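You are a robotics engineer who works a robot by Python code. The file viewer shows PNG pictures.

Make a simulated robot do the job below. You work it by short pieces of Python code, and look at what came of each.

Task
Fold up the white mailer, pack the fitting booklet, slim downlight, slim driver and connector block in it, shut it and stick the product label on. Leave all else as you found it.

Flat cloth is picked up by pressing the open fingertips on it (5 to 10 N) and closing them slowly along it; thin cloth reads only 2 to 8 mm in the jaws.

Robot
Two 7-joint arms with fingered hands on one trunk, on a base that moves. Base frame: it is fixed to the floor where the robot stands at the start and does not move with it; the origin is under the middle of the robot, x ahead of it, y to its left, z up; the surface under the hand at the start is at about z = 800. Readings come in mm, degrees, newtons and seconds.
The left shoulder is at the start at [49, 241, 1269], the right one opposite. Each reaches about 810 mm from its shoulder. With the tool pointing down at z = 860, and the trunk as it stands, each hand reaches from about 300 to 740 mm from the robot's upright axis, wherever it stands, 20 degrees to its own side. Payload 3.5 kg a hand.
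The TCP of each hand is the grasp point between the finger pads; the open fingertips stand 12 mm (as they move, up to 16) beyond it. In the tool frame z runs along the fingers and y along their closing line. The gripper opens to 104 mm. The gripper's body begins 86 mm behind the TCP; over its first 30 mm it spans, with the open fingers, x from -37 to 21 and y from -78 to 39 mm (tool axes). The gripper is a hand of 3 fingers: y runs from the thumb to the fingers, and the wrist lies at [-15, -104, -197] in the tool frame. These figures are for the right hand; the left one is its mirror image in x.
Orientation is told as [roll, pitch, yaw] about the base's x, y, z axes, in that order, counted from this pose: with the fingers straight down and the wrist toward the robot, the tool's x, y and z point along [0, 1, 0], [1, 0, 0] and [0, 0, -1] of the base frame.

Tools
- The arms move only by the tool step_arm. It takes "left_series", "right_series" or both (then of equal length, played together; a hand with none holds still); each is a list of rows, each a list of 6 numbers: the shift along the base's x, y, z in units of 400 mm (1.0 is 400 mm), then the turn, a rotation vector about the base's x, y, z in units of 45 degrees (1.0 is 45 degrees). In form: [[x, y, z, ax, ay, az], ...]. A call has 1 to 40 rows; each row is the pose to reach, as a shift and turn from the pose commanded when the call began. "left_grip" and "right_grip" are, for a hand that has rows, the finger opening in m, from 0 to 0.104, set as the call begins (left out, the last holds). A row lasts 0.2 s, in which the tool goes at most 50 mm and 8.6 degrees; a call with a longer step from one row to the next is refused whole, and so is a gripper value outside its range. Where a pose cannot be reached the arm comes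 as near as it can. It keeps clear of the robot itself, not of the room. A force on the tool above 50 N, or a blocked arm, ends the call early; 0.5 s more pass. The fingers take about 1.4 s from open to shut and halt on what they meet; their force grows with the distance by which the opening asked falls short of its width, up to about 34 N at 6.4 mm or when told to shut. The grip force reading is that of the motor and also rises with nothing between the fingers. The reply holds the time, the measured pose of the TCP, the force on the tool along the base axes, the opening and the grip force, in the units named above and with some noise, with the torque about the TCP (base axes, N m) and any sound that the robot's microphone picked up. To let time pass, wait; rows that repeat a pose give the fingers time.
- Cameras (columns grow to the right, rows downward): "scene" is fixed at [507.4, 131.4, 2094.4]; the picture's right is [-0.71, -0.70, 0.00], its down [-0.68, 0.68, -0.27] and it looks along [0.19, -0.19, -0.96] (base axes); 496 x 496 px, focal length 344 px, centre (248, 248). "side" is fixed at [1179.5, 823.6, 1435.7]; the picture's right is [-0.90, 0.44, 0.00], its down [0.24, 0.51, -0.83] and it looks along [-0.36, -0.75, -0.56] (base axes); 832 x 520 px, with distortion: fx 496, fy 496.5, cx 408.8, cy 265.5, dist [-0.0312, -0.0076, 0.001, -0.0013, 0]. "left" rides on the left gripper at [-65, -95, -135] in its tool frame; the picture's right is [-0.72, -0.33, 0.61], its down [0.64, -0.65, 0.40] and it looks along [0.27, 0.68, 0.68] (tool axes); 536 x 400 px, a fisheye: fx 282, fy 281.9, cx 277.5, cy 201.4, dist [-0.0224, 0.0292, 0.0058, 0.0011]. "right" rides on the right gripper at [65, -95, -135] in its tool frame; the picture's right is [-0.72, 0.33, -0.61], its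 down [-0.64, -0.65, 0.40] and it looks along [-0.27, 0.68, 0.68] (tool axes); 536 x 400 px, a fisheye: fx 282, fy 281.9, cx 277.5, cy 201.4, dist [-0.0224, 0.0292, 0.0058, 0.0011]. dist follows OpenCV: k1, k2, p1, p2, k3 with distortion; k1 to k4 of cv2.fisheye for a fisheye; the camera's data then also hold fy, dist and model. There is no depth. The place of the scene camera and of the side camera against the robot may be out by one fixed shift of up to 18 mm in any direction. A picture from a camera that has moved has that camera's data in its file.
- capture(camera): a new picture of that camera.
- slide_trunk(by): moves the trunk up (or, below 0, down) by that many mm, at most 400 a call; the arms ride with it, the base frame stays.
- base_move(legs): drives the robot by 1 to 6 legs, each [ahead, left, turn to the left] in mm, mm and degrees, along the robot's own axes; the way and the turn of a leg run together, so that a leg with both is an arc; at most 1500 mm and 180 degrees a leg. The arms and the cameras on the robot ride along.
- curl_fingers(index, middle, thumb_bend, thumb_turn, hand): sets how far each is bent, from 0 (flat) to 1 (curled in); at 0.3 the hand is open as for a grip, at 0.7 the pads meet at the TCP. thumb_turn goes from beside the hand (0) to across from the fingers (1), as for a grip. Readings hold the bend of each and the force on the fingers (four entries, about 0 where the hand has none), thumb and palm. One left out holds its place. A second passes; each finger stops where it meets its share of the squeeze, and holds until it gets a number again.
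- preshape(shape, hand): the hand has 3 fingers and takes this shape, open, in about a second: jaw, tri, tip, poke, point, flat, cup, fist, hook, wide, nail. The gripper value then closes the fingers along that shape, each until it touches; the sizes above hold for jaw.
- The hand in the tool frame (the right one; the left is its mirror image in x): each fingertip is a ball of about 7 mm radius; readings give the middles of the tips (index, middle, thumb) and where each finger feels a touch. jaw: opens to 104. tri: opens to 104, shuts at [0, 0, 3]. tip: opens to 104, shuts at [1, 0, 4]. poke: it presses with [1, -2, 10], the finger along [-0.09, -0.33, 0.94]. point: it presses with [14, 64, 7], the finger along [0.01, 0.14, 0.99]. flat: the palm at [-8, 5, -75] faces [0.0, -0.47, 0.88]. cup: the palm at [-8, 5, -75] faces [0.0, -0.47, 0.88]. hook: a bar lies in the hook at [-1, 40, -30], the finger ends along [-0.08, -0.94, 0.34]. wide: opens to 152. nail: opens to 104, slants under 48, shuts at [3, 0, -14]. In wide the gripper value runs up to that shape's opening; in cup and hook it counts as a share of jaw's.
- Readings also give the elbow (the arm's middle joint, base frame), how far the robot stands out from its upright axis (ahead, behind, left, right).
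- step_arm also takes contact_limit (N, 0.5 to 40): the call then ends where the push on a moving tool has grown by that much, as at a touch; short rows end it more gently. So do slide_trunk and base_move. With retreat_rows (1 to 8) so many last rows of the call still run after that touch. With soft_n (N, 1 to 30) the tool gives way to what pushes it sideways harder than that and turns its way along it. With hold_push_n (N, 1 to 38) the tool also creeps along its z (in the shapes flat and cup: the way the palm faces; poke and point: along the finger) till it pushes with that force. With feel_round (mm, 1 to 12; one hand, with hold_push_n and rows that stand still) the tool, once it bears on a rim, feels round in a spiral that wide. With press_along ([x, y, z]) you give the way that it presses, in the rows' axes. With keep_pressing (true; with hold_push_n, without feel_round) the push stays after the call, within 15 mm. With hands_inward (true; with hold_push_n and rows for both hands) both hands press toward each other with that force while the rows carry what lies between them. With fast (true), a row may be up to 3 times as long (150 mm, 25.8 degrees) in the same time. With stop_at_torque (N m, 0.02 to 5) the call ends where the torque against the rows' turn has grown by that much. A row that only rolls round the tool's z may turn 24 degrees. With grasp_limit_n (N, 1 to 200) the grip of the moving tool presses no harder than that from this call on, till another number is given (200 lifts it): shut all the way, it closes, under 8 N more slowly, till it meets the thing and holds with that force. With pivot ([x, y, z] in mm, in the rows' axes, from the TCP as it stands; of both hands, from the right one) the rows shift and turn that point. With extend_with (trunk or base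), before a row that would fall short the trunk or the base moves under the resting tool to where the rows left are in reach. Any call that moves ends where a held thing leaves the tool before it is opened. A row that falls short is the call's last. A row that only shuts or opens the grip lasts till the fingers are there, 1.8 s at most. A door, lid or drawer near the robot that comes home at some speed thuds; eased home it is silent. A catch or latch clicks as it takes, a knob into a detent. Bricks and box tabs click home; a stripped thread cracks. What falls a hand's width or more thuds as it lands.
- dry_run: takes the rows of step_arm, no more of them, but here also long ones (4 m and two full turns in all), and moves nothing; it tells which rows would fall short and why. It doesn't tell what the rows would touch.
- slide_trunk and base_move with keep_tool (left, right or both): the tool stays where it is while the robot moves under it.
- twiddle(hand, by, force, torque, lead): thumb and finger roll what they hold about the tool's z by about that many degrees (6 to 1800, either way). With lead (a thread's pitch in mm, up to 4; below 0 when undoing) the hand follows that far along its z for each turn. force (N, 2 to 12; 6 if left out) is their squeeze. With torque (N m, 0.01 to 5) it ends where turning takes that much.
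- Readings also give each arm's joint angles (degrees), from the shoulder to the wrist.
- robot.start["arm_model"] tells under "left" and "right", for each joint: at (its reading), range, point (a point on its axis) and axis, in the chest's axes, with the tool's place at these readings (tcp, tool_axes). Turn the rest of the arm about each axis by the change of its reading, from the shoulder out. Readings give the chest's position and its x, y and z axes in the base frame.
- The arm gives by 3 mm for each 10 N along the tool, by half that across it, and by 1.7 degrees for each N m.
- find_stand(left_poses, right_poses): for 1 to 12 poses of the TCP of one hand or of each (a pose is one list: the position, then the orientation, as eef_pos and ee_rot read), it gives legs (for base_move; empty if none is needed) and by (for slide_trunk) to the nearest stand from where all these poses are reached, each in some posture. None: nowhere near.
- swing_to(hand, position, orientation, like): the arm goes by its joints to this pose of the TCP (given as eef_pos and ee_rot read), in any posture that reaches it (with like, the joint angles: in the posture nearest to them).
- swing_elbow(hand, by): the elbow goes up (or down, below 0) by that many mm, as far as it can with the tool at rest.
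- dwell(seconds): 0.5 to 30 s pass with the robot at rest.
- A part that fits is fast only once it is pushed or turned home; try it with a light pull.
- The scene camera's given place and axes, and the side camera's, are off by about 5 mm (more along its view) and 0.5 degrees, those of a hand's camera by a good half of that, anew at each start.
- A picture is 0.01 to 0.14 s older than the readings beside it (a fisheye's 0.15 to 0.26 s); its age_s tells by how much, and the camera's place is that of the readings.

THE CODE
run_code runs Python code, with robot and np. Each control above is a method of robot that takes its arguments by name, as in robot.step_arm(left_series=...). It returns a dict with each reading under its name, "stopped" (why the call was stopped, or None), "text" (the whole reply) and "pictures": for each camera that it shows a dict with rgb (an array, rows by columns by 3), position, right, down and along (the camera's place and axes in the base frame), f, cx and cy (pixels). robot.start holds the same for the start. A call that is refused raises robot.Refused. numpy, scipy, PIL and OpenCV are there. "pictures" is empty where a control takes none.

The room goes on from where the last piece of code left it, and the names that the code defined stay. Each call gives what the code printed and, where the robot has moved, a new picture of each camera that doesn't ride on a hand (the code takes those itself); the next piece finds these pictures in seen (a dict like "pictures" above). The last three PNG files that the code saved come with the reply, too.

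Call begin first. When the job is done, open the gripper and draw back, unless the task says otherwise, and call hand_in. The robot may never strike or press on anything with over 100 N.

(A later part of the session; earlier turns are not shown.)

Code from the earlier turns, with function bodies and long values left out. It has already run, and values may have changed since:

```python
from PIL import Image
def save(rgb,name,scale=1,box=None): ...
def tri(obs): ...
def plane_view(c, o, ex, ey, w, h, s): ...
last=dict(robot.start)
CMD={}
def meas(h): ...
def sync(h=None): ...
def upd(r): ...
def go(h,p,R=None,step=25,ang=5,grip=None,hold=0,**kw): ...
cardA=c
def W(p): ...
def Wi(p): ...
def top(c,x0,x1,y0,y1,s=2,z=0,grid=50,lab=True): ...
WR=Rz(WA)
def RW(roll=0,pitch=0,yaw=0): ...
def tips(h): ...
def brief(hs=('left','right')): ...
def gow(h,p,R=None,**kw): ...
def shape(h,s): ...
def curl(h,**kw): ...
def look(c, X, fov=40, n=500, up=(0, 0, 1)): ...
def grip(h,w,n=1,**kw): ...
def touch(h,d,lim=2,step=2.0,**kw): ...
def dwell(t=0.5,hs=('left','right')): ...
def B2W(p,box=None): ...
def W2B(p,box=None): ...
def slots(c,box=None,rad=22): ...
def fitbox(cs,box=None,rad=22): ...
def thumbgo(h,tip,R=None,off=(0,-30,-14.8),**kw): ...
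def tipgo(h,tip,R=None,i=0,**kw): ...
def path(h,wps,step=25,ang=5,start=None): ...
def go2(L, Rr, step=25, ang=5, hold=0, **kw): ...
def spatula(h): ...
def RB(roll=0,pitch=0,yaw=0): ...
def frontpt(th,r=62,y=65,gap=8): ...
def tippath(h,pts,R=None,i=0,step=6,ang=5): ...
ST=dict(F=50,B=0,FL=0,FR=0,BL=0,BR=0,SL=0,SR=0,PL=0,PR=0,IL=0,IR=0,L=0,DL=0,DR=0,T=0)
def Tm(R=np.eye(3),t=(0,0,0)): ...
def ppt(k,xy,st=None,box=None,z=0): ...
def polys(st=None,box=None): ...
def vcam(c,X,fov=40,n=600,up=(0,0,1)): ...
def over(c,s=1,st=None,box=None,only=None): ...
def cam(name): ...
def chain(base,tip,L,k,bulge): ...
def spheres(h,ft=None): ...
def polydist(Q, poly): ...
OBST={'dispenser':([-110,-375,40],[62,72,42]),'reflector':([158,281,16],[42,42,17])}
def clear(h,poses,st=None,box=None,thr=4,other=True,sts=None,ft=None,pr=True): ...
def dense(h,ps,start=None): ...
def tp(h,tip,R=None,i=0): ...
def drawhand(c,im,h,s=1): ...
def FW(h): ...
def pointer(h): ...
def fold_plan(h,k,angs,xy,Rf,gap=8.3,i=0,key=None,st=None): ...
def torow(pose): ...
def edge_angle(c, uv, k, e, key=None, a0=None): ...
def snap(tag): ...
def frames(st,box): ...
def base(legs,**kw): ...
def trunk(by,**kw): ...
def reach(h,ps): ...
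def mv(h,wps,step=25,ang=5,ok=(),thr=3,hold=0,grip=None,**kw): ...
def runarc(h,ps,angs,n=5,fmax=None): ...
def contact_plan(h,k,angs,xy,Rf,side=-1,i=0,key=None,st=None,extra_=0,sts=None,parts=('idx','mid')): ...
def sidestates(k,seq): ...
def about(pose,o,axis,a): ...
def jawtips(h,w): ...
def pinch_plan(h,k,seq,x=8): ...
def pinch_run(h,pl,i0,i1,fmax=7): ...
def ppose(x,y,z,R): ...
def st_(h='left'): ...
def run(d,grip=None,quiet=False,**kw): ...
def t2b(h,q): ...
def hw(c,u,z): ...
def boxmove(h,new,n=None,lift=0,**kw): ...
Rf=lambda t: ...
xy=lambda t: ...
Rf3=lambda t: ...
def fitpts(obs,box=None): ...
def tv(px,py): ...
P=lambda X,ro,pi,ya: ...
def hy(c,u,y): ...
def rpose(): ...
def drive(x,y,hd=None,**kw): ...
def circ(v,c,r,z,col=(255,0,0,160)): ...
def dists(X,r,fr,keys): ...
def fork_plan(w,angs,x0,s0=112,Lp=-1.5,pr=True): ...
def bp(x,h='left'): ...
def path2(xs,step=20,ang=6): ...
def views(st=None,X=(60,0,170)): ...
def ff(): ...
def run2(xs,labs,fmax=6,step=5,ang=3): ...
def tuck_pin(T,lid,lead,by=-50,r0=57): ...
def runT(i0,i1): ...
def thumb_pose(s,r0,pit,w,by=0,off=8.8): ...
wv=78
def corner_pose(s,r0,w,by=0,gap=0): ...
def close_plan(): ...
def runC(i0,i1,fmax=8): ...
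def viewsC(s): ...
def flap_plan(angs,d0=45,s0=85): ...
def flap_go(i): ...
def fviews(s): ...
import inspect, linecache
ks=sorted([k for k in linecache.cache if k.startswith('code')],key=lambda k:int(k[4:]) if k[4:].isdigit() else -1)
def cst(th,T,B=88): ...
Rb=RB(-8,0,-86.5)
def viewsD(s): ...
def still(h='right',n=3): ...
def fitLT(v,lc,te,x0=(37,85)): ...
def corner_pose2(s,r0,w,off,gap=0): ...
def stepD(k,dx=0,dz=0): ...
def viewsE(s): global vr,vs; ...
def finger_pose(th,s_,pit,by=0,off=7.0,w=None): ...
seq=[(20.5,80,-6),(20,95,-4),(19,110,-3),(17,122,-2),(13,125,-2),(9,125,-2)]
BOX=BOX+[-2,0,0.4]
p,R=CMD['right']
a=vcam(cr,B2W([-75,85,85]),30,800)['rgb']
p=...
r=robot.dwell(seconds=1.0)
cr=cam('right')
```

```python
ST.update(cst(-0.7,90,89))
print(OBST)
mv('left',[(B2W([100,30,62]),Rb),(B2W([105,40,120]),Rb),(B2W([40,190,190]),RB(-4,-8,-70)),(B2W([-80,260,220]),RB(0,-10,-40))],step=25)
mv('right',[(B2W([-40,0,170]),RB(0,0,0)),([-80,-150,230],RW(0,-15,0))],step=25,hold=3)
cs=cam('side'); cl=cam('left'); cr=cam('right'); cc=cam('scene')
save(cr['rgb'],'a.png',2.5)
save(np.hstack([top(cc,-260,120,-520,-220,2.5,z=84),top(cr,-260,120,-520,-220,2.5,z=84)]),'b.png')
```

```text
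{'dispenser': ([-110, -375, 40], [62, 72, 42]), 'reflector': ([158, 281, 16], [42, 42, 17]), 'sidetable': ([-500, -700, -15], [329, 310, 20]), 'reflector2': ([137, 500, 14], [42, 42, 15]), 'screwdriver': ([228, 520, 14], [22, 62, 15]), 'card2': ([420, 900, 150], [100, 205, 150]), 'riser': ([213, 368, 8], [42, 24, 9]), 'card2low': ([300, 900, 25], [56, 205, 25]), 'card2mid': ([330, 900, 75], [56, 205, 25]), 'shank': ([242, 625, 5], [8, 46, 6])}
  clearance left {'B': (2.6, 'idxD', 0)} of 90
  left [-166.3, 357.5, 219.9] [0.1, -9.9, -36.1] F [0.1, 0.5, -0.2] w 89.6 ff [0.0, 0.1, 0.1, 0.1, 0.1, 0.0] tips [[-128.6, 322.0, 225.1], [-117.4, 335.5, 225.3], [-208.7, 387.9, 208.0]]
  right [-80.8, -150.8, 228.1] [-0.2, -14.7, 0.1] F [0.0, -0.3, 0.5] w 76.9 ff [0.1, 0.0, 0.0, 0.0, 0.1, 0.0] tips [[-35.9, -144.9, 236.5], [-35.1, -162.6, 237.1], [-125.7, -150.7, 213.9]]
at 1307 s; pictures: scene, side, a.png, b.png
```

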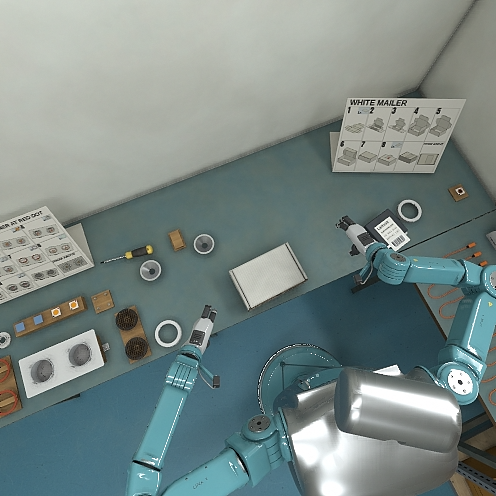

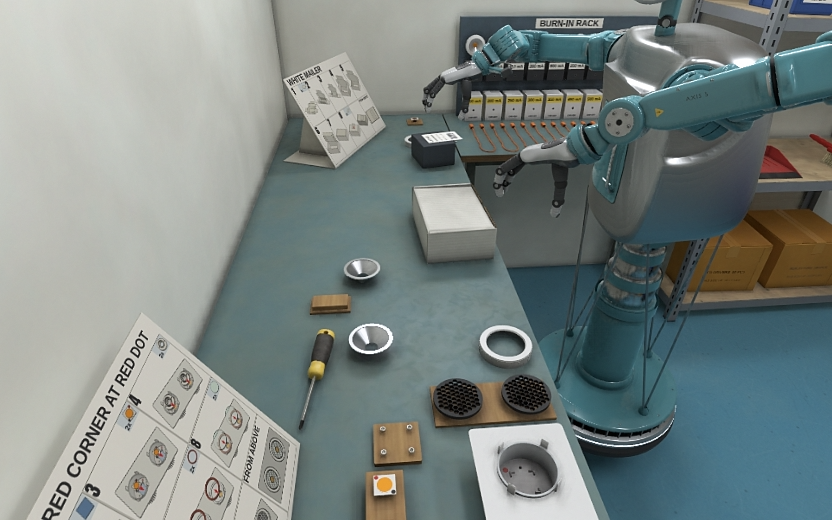

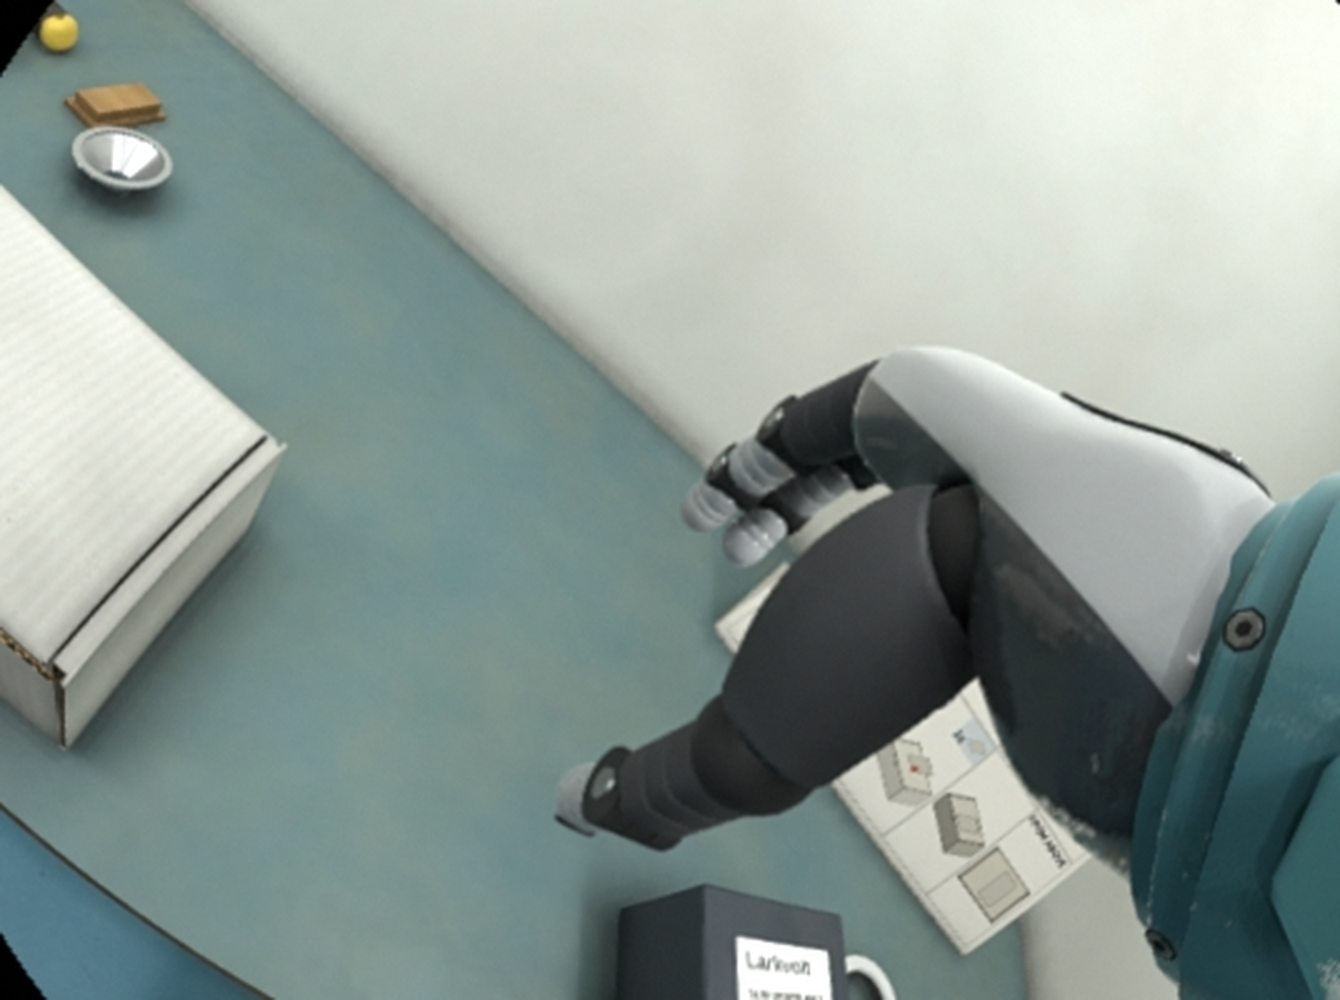

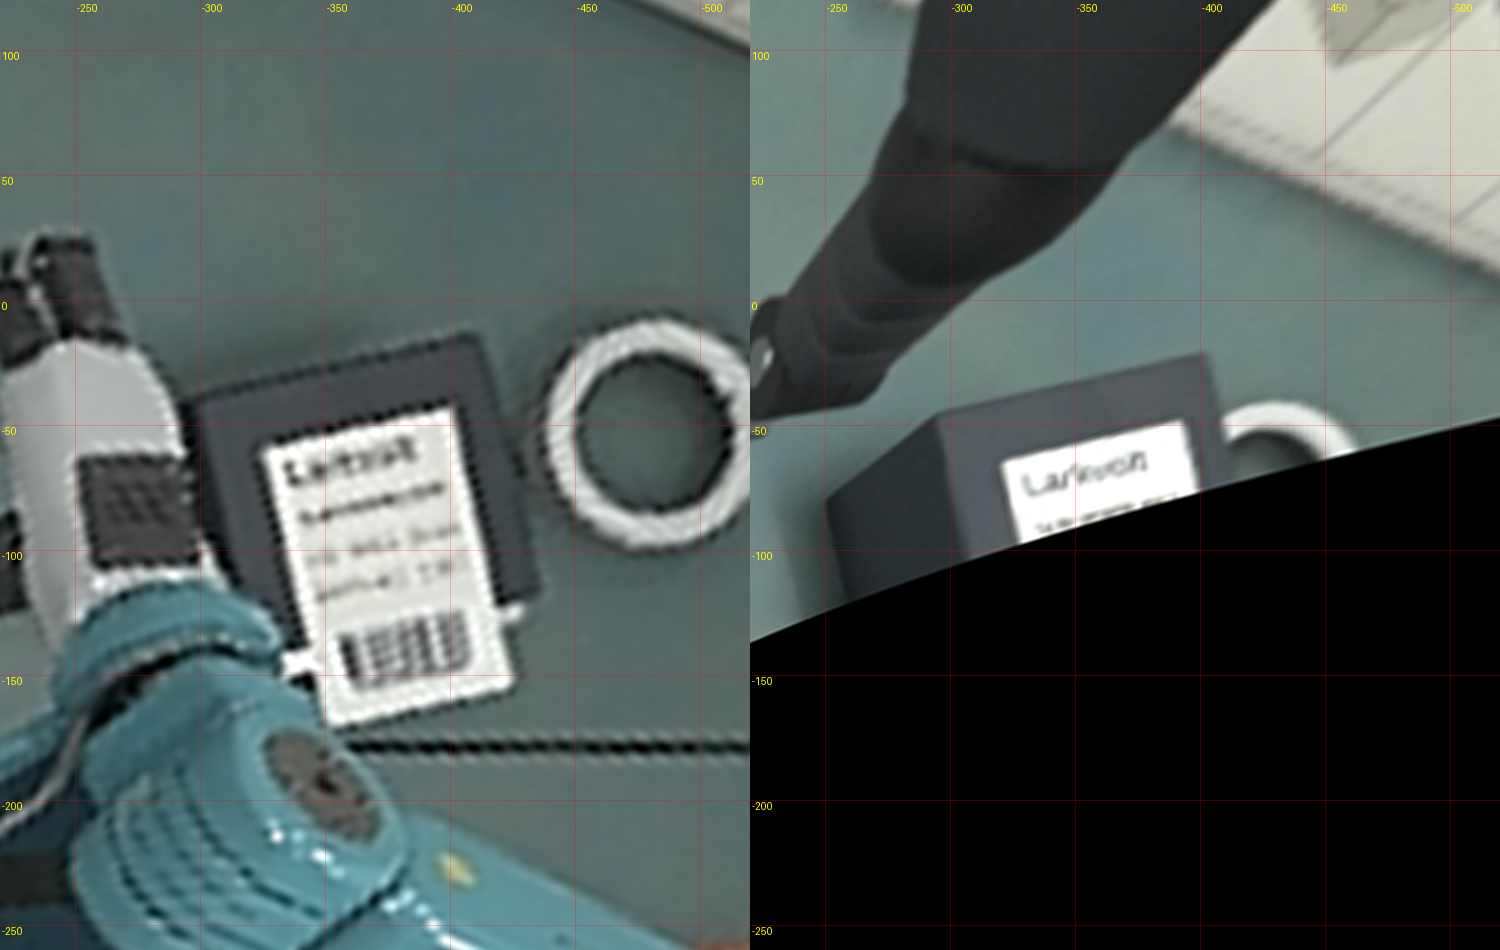

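```python
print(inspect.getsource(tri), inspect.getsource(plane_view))
save(np.hstack([np.array(Image.fromarray(cc['rgb']).crop((320,80,480,240)).resize((800,800),Image.LANCZOS)),np.array(Image.fromarray(cs['rgb']).crop((270,35,430,195)).resize((800,800),Image.LANCZOS))]),'a.png')
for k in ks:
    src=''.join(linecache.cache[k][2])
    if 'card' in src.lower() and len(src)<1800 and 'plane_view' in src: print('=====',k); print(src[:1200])
```

```text
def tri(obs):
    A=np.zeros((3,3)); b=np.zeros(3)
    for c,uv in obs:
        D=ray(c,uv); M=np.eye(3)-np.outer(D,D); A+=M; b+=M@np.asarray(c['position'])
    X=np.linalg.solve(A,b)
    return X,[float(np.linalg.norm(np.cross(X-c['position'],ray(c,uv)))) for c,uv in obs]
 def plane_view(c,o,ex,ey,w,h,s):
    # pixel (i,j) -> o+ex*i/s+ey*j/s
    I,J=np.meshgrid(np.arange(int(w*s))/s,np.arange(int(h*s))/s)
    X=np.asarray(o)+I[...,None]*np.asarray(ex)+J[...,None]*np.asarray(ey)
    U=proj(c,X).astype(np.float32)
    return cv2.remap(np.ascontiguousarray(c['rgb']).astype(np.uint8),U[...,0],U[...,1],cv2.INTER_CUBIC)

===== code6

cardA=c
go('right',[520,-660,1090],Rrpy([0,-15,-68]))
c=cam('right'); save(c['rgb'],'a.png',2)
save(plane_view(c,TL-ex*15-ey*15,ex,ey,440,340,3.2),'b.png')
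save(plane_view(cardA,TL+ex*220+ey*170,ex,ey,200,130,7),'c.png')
at 1307 s; pictures: a.png
```

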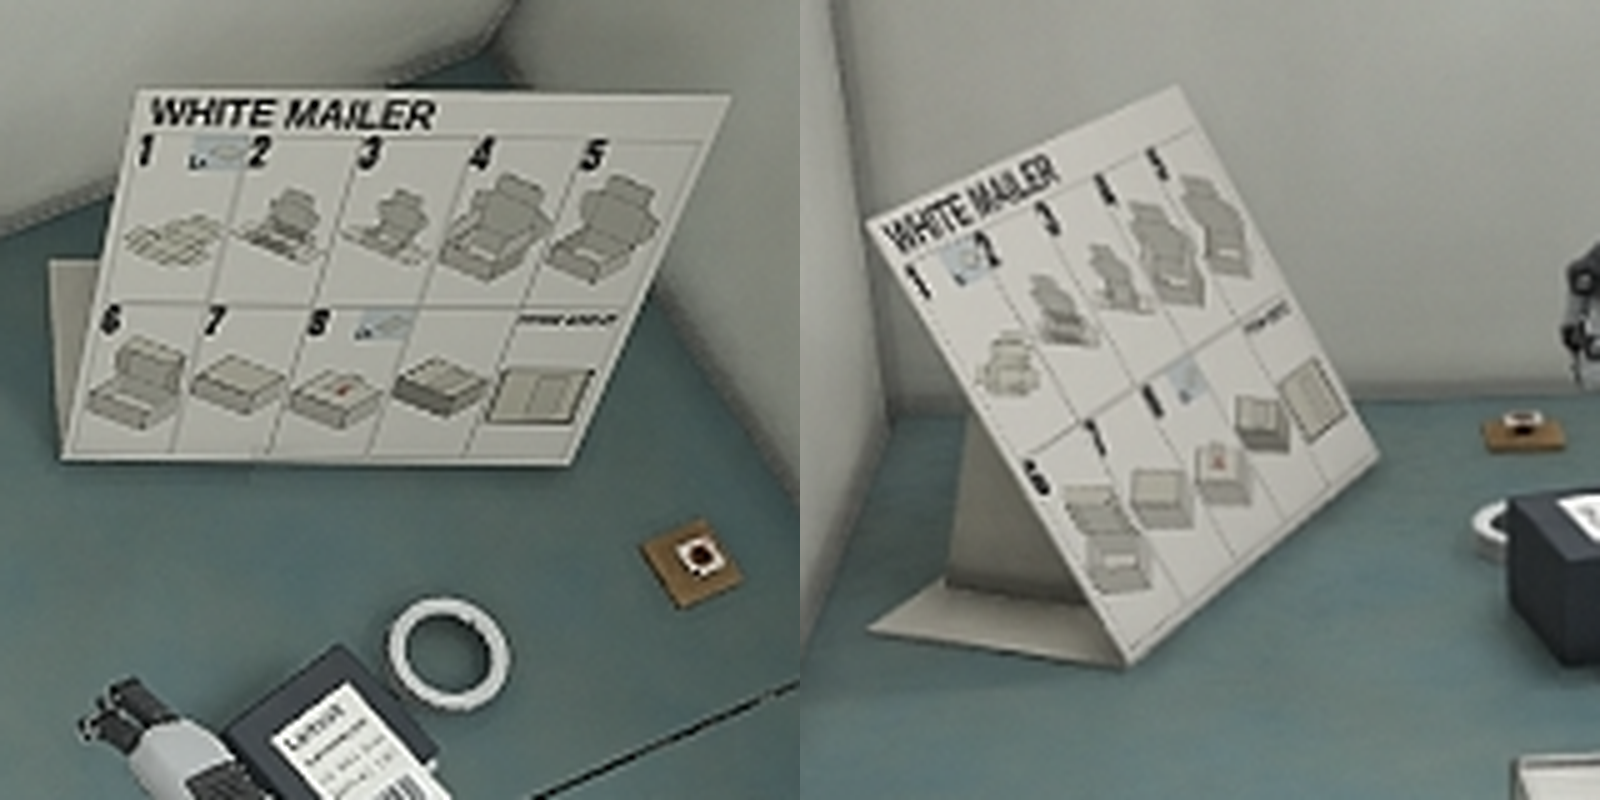

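```python
def px(u,v,x0,y0,s=5): return ((u+.5)/s-.5+x0,(v+.5)/s-.5+y0)
Cn={}
for n,a,b in (('TL',(137,87),(66,218)),('TR',(733,94),(376,85)),('BR',(570,465),(580,458)),('BL',(61,461),(330,667))):
    X,e=tri([(cc,px(*a,320,80)),(cs,px(*b,270,35))]); Cn[n]=X; print(n,X.round(0),Wi(X).round(0),np.round(e,1))
cex=Cn['TR']-Cn['TL']+Cn['BR']-Cn['BL']; cw=np.linalg.norm(cex)/2; cex/=2*cw
cey=Cn['BL']-Cn['TL']+Cn['BR']-Cn['TR']; ch=np.linalg.norm(cey)/2; cey-=cex*(cey@cex); cey/=np.linalg.norm(cey); print(cw,ch)
print(type(cardA), cardA.keys())
save(plane_view(cardA,Cn['TL']+cex*150+cey*160,cex,cey,270,150,6),'a.png')
```

```text
TL [ 848. -716. 1070.] [ 376. -387.  270.] [2.3 2.3]
TR [  547. -1009.  1070.] [ 204. -770.  270.] [3.3 3.3]
BR [ 441. -900.  809.] [  65. -708.    9.] [2.1 2.1]
BL [ 743. -608.  805.] [ 238. -325.    5.] [1.7 1.7]
420.25002074833657 303.56515926023144
<class 'dict'> dict_keys(['position', 'right', 'down', 'along', 'f', 'cx', 'cy', 'fy', 'dist', 'model', 'age_s', 'rgb'])
at 1307 s; pictures: a.png
```

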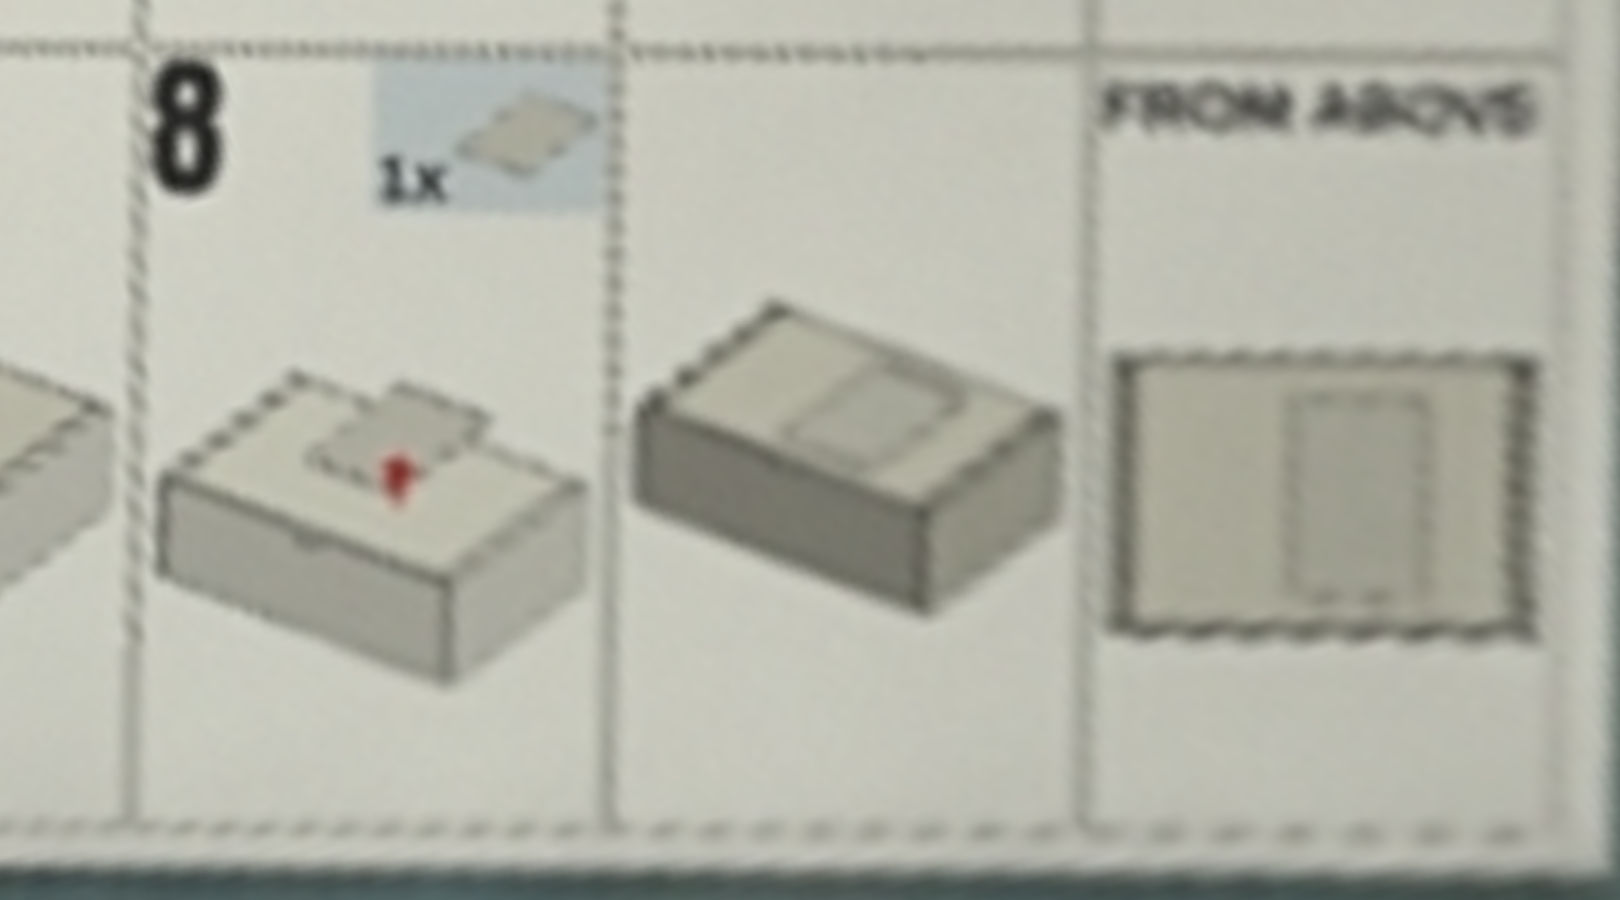

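```python
mv('left',[([-200,330,220],RW(0,-15,-20))],step=25)
drive(-740,-80,0); brief()
mv('right',[([-150,-330,200],RW(0,-5,-10))],step=25,hold=3)
cs=cam('side'); cr=cam('right'); cc=cam('scene'); LA=cr
save(cr['rgb'],'a.png',2.5)
save(top(cc,-900,0,-900,-200,1.3,z=0,grid=100),'b.png')
```

```text
Traceback (most recent call last):
  File "code194", line 1, in <module>
    mv('left',[([-200,330,220],RW(0,-15,-20))],step=25)
    ~~^^^^^^^^^^^^^^^^^^^^^^^^^^^^^^^^^^^^^^^^^^^^^^^^^
  File "code55", line 11, in mv
    if not t.startswith('every'): raise Exception(t)
                                  ^^^^^^^^^^^^^^^^^^
Exception: left hand would fall short: row 1, 2, 3, 4, 5 (row 1: joint 4 at its end (1 is at the shoulder); short by 5.0 mm and 2.0 degrees; the last pose is in reach with the trunk moved by 150.0 mm; with extend_with the robot looks for a place from which the rows are in reach)
at 1307 s; pictures: scene, side
```

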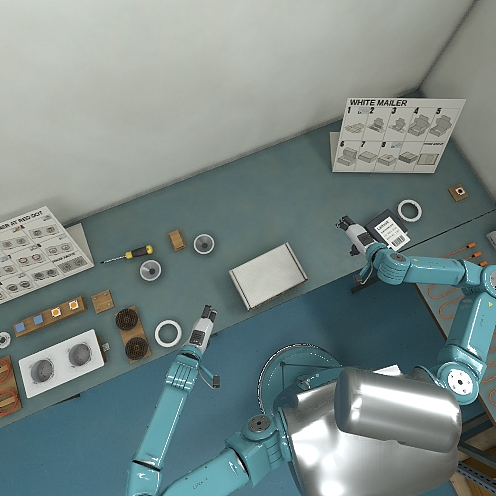

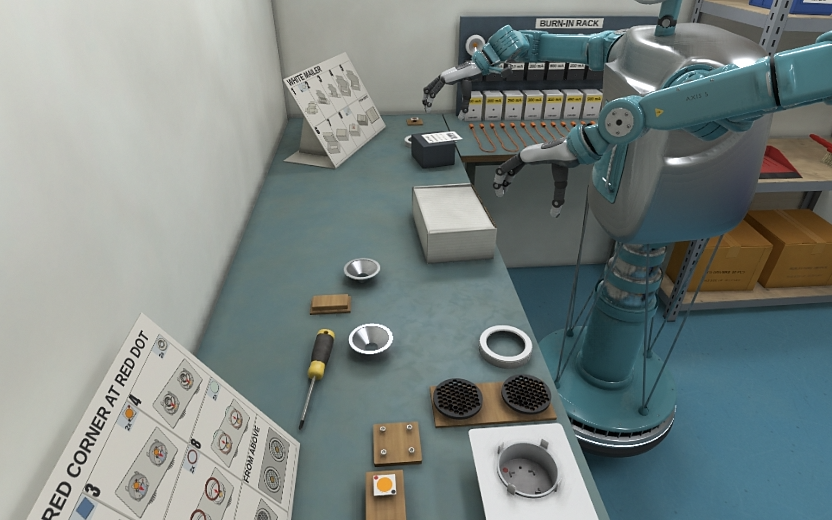

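```python
cc=cam('scene')
save(top(cc,-1000,100,-1000,0,1.2,z=0,grid=100),'b.png')
print(Wi(np.array(last['left_elbow'])),Wi(np.array(last['right_elbow'])),last['trunk travel left (down, up)'])
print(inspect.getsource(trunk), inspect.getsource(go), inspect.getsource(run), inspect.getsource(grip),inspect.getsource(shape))
```

```text
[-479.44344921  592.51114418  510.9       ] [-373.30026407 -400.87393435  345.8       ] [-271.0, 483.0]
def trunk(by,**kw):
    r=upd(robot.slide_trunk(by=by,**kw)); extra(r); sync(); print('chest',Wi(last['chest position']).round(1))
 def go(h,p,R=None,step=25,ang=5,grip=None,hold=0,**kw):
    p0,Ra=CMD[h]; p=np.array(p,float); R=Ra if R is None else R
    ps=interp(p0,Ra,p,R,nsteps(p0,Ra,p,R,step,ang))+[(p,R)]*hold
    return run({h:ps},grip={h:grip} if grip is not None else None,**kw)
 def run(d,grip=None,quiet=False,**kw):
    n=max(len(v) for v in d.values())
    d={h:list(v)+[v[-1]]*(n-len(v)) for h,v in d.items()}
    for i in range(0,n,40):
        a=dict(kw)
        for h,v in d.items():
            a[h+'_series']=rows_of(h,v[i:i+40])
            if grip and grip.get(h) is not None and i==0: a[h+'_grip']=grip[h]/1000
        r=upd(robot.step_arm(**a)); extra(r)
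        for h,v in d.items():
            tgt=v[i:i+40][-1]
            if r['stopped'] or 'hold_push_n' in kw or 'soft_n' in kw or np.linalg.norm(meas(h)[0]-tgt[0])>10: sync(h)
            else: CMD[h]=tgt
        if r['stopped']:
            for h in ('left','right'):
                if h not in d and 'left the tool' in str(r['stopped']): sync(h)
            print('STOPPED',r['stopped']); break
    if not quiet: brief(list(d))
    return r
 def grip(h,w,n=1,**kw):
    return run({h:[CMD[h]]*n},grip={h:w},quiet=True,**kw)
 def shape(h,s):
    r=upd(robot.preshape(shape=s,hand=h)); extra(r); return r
at 1307 s; pictures: b.png
```

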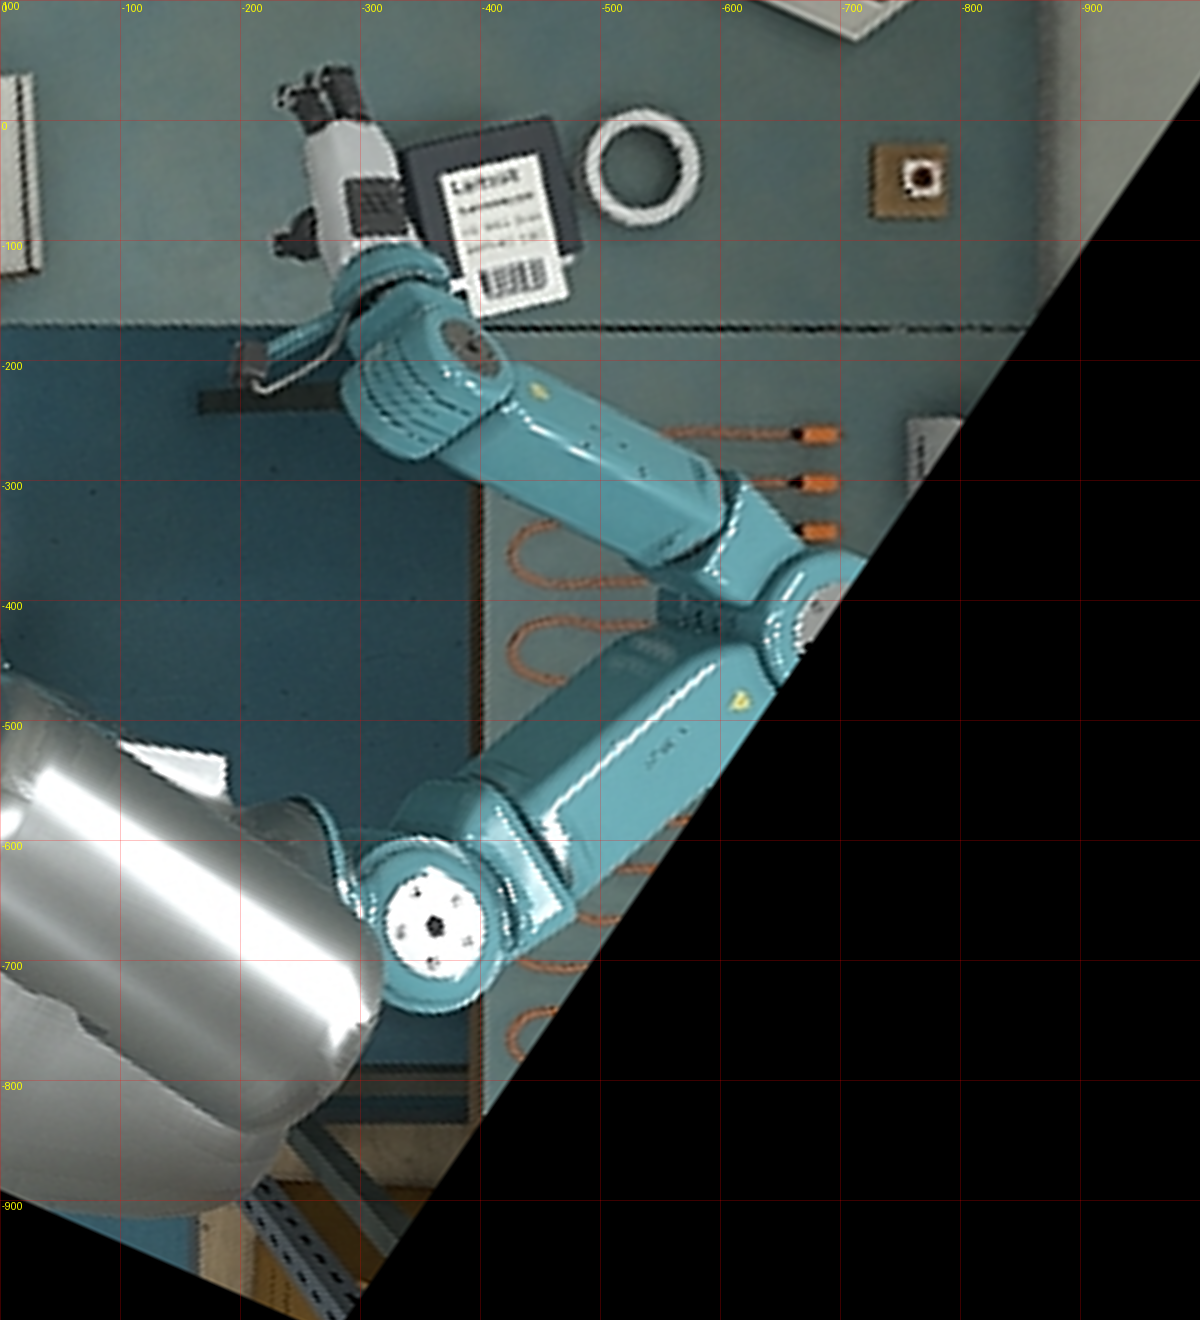

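```python
mv('left',[([-70,330,230],RW(0,-15,-25))],step=25)
drive(-720,-30,-4); brief()
print(Wi(np.array(last['left_elbow'])),Wi(np.array(last['right_elbow'])))
mv('right',[([-130,-400,190],RW(0,-5,5))],step=25,hold=3)
cs=cam('side'); cr=cam('right'); cc=cam('scene'); LA=cr
save(cr['rgb'],'a.png',2.5)
save(top(cr,-220,20,-480,-260,4,z=84,grid=20),'b.png')
```

```text
left [-71.1, 329.6, 230.9] [-0.4, -14.7, -25.0] F [0.7, -0.6, -0.7] w 89.6 ff [0.1, 0.1, 0.0, 0.1, 0.1, 0.0] tips [[-27.8, 302.2, 240.4], [-19.4, 317.7, 240.6], [-117.4, 350.7, 214.6]]
base [-718.2  -25.     0. ] -3.8999999999999986
  left [-224.0, 243.9, 230.5] [-0.2, -15.0, -21.1] F [0.3, 0.1, -0.2] w 89.6 ff [0.0, 0.0, 0.0, 0.0, 0.0, 0.0] tips [[-179.0, 219.6, 240.3], [-171.7, 235.6, 240.5], [-271.6, 261.8, 214.0]]
  right [-199.9, -235.7, 229.2] [-0.2, -14.8, 4.1] F [0.9, -0.1, 0.6] w 76.9 ff [0.0, 0.0, 0.1, 0.0, 0.0, 0.1] tips [[-155.5, -226.6, 237.6], [-153.5, -244.2, 238.3], [-244.7, -238.7, 215.0]]
[-568.02104616  497.31881614  446.3       ] [-474.94858147 -505.97364686  344.7       ]
  right [-130.3, -401.3, 190.0] [0.2, -5.0, 4.9] F [-0.3, -0.1, 0.3] w 76.9 ff [0.1, 0.0, 0.1, 0.0, 0.0, 0.0] tips [[-85.2, -391.5, 190.7], [-82.8, -409.1, 191.1], [-176.7, -405.1, 183.6]]
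at 1313 s; pictures: scene, side, a.png, b.png
```

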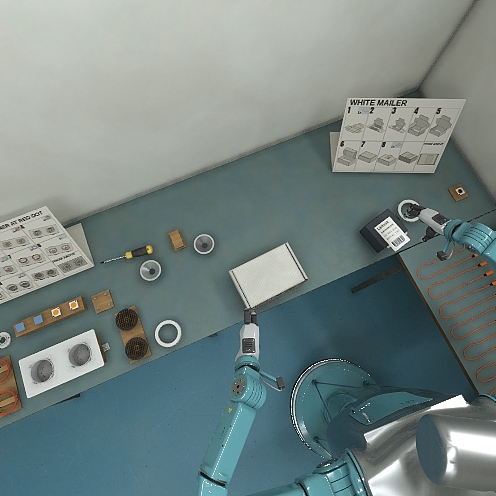

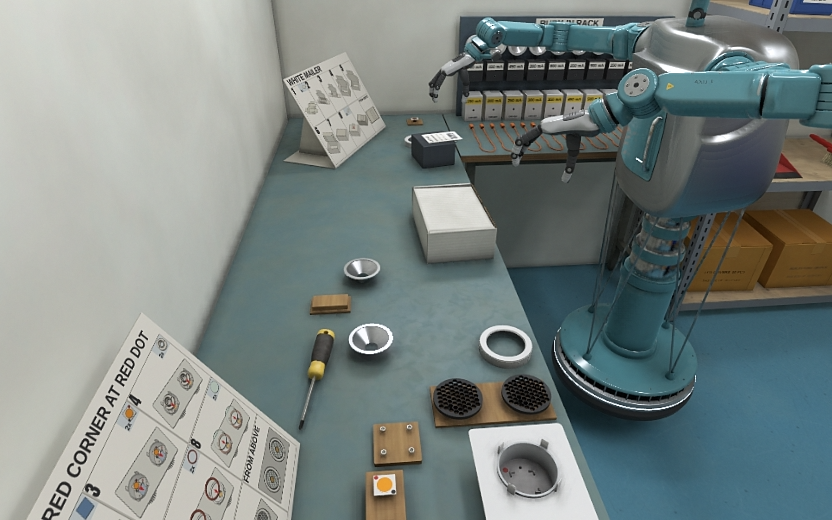

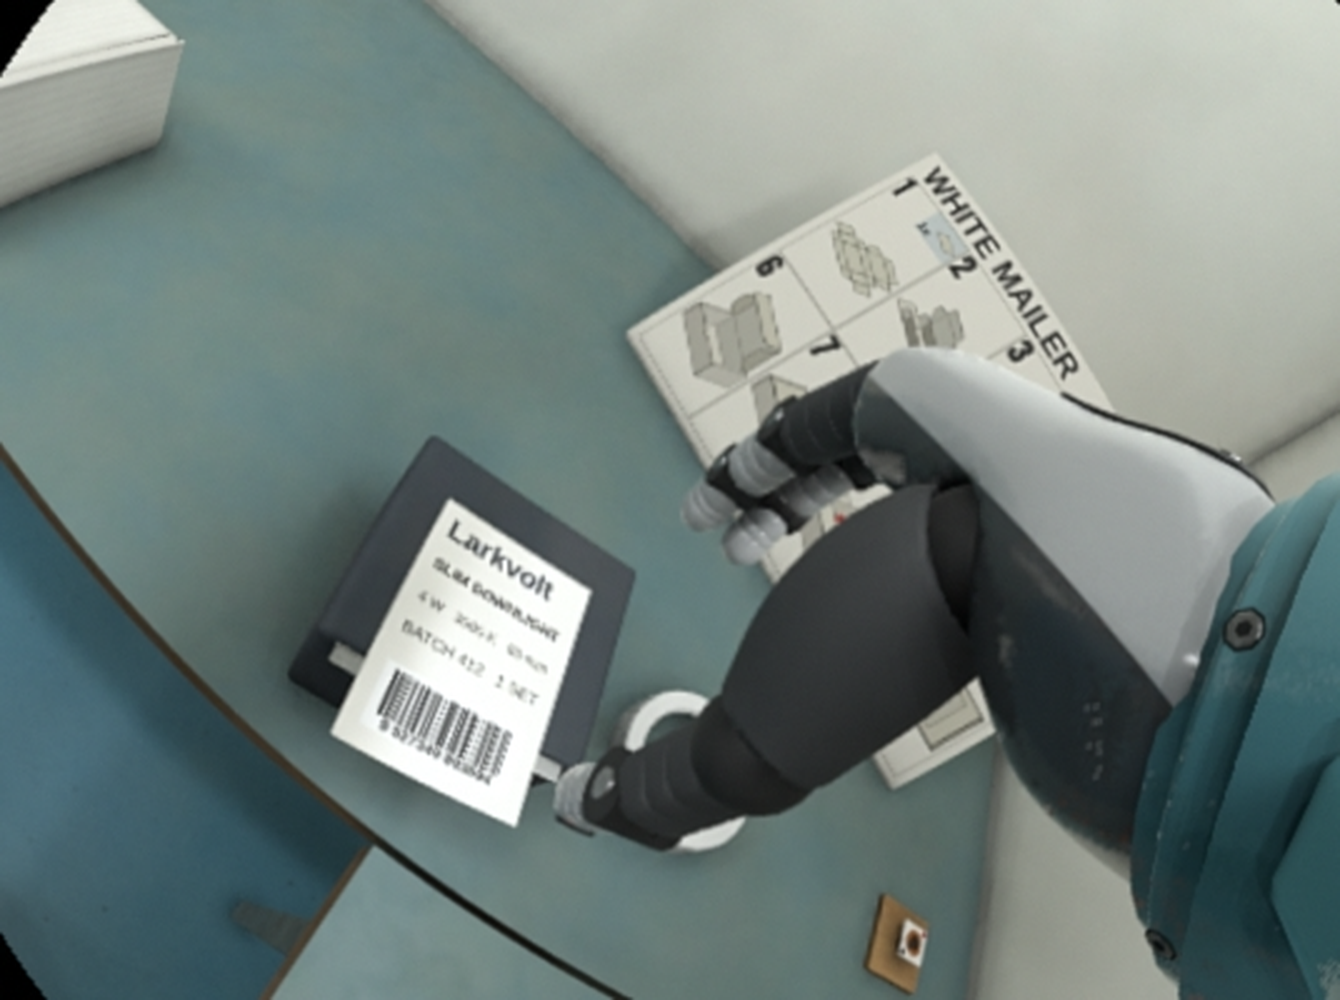

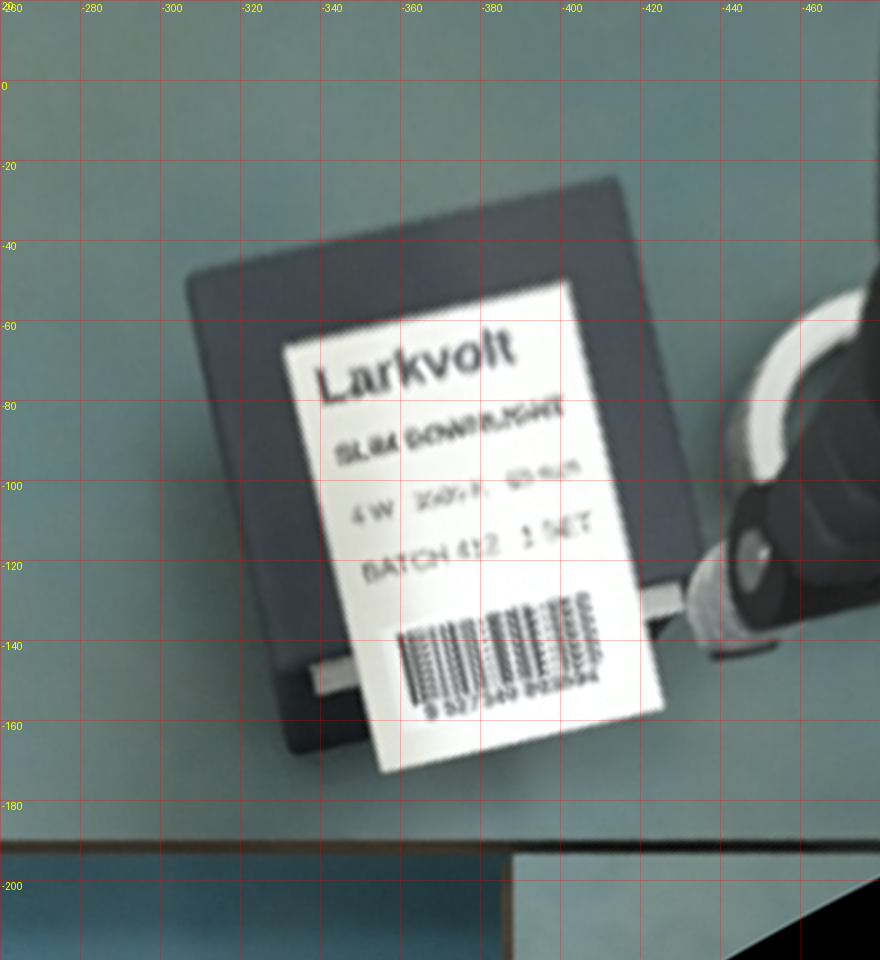

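```python
OBST['dispenser']=([-85,-368,40],[62,66,40])
mv('right',[([-215,-400,175],RW(0,-25,10)),([-225,-402,140],RW(0,-50,12))],step=20,hold=3,grip=40)
print(Wi(np.array(last['right_elbow'])),last['right_joints'] if 'right_joints' in last else [k for k in last if 'joint' in k])
cr=cam('right'); LB=cr
save(cr['rgb'],'a.png',2.5)
```

```text
right [-225.5, -402.3, 137.8] [-0.3, -49.7, 11.9] F [-0.4, 0.0, 0.2] w 41.0 ff [0.0, 0.0, 0.0, 0.0, 0.0, 0.0] tips [[-207.2, -392.4, 156.8], [-203.9, -409.0, 157.0], [-241.0, -405.5, 114.5]]
[-647.81338293 -574.63076896  333.5       ] ['left_joint angles', 'right_joint angles', "right joints allow a turn about the tool's z of", "left joints allow a turn about the tool's z of"]
at 1316 s; pictures: scene, side, a.png
```

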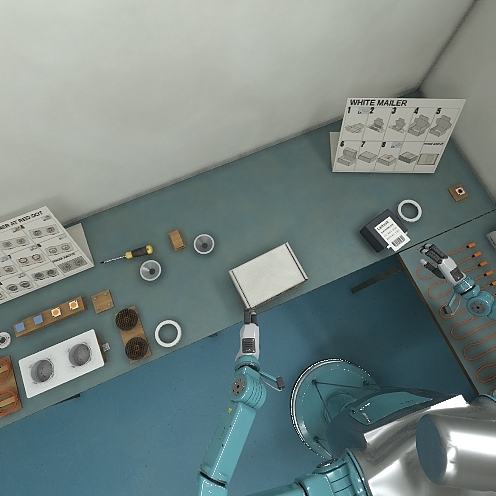

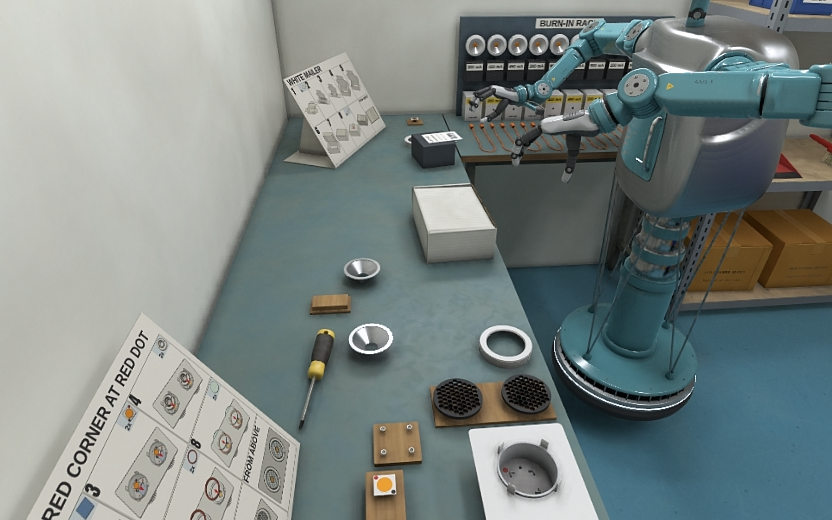

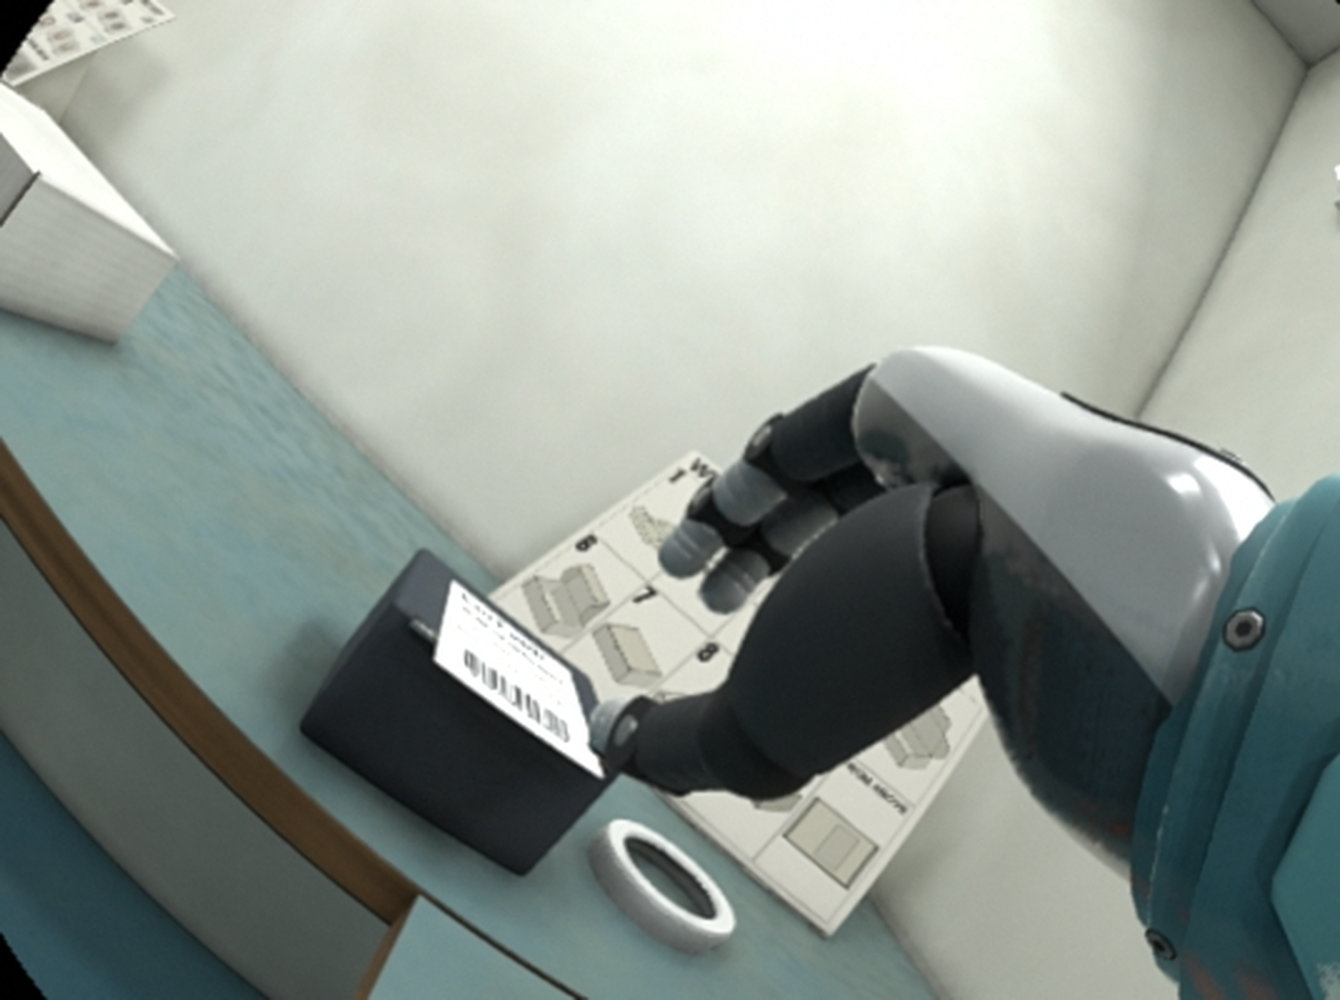

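```python
def p25(u,v): return ((u+.5)/2.5-.5,(v+.5)/2.5-.5)
LC={}
for n,a,b in (('FL',(331,735),(433,659)),('FR',(516,826),(604,778)),('BL',(449,498),(454,579)),('BR',(592,591),(573,672)),('barL',(329,657),(409,628)),('dispBL',(433,436),(424,548)),('footFL',(289,680),(301,729))):
    X,e=tri([(LA,p25(*a)),(LB,p25(*b))]); LC[n]=Wi(X); print(n,Wi(X).round(1),np.round(e,1))
print(np.linalg.norm(LC['FL']-LC['FR']),np.linalg.norm(LC['FL']-LC['BL']),np.linalg.norm(LC['FR']-LC['BR']))
d=(LC['BL']+LC['BR']-LC['FL']-LC['FR']); print('yaw',np.degrees(np.arctan2(d[1],d[0])))
F0=(LC['FL']+LC['FR'])/2; print(F0)
cs=cam('side'); save(vcam(cs,F0+[30,0,-10],10,800)['rgb'],'a.png')
nm,C,r=spheres('right')
for n in sorted(set(nm)):
    print(n,np.round(C[nm==n][[0,-1]]).tolist(),r[nm==n][[0,-1]])
for pit in (-60,-70,-75,-80,-90):
    R=RW(0,pit,12.5); X=Wi(W(F0+[12,3,0])+C@R.T); print(pit,'lowest',(X[:,2]-r).min().round(1),nm[(X[:,2]-r).argmin()],reach('right',path('right',[(F0+[-40,-9,0],R),(F0+[12,3,0],R)],15,5)))
```

```text
FL [-171.  -356.4   76. ] [0.1 0.1]
FR [-153.6 -429.4   76.1] [0.5 0.5]
BL [ -61.8 -330.8   77.3] [0.5 0.5]
BR [ -44.2 -405.    76.8] [1.1 1.1]
barL [-147.6 -339.5   70.8] [0.9 0.9]
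dispBL [ -41.3 -305.7   74.2] [0.5 0.5]
footFL [-143.8 -330.     4.8] [0. 0.]
75.07069954982492 112.1284636237565 112.07739747938831
yaw 12.867492556704063
[-162.30594238 -392.86968074   76.01867506]
cam [[70.0, -104.0, -144.0], [20.0, -85.0, -160.0]] [20. 12.]
idxD [[6.0, 37.0, -16.0], [6.0, 27.0, 3.0]] [8. 7.]
idxM [[6.0, 41.0, -41.0], [6.0, 37.0, -16.0]] [9.  8.5]
idxP [[6.0, 24.0, -86.0], [6.0, 41.0, -41.0]] [12. 10.]
midD [[-12.0, 44.0, -13.0], [-11.0, 27.0, 3.0]] [8. 7.]
midM [[-13.0, 51.0, -40.0], [-12.0, 44.0, -13.0]] [9.  8.5]
midP [[-15.0, 27.0, -85.0], [-13.0, 51.0, -40.0]] [12. 10.]
palm [[6.0, 24.0, -86.0], [-21.0, -55.0, -150.0]] [13. 20.]
thD [[0.0, -38.0, -20.0], [0.0, -28.0, 3.0]] [8.5 7.5]
thM [[2.0, -33.0, -110.0], [1.0, -42.0, -59.0]] [19. 13.]
thP [[1.0, -42.0, -59.0], [0.0, -38.0, -20.0]] [11. 10.]
wrist [[-15.0, -72.0, -162.0], [-15.0, -104.0, -197.0]] [42. 45.]
-60 lowest 38.0 cam every row is in reach
-70 lowest 0.7 wrist every row is in reach
-75 lowest -18.5 wrist every row is in reach
-80 lowest -37.2 wrist every row is in reach
-90 lowest -73.0 wrist every row is in reach
at 1316 s; pictures: scene, side, a.png
```

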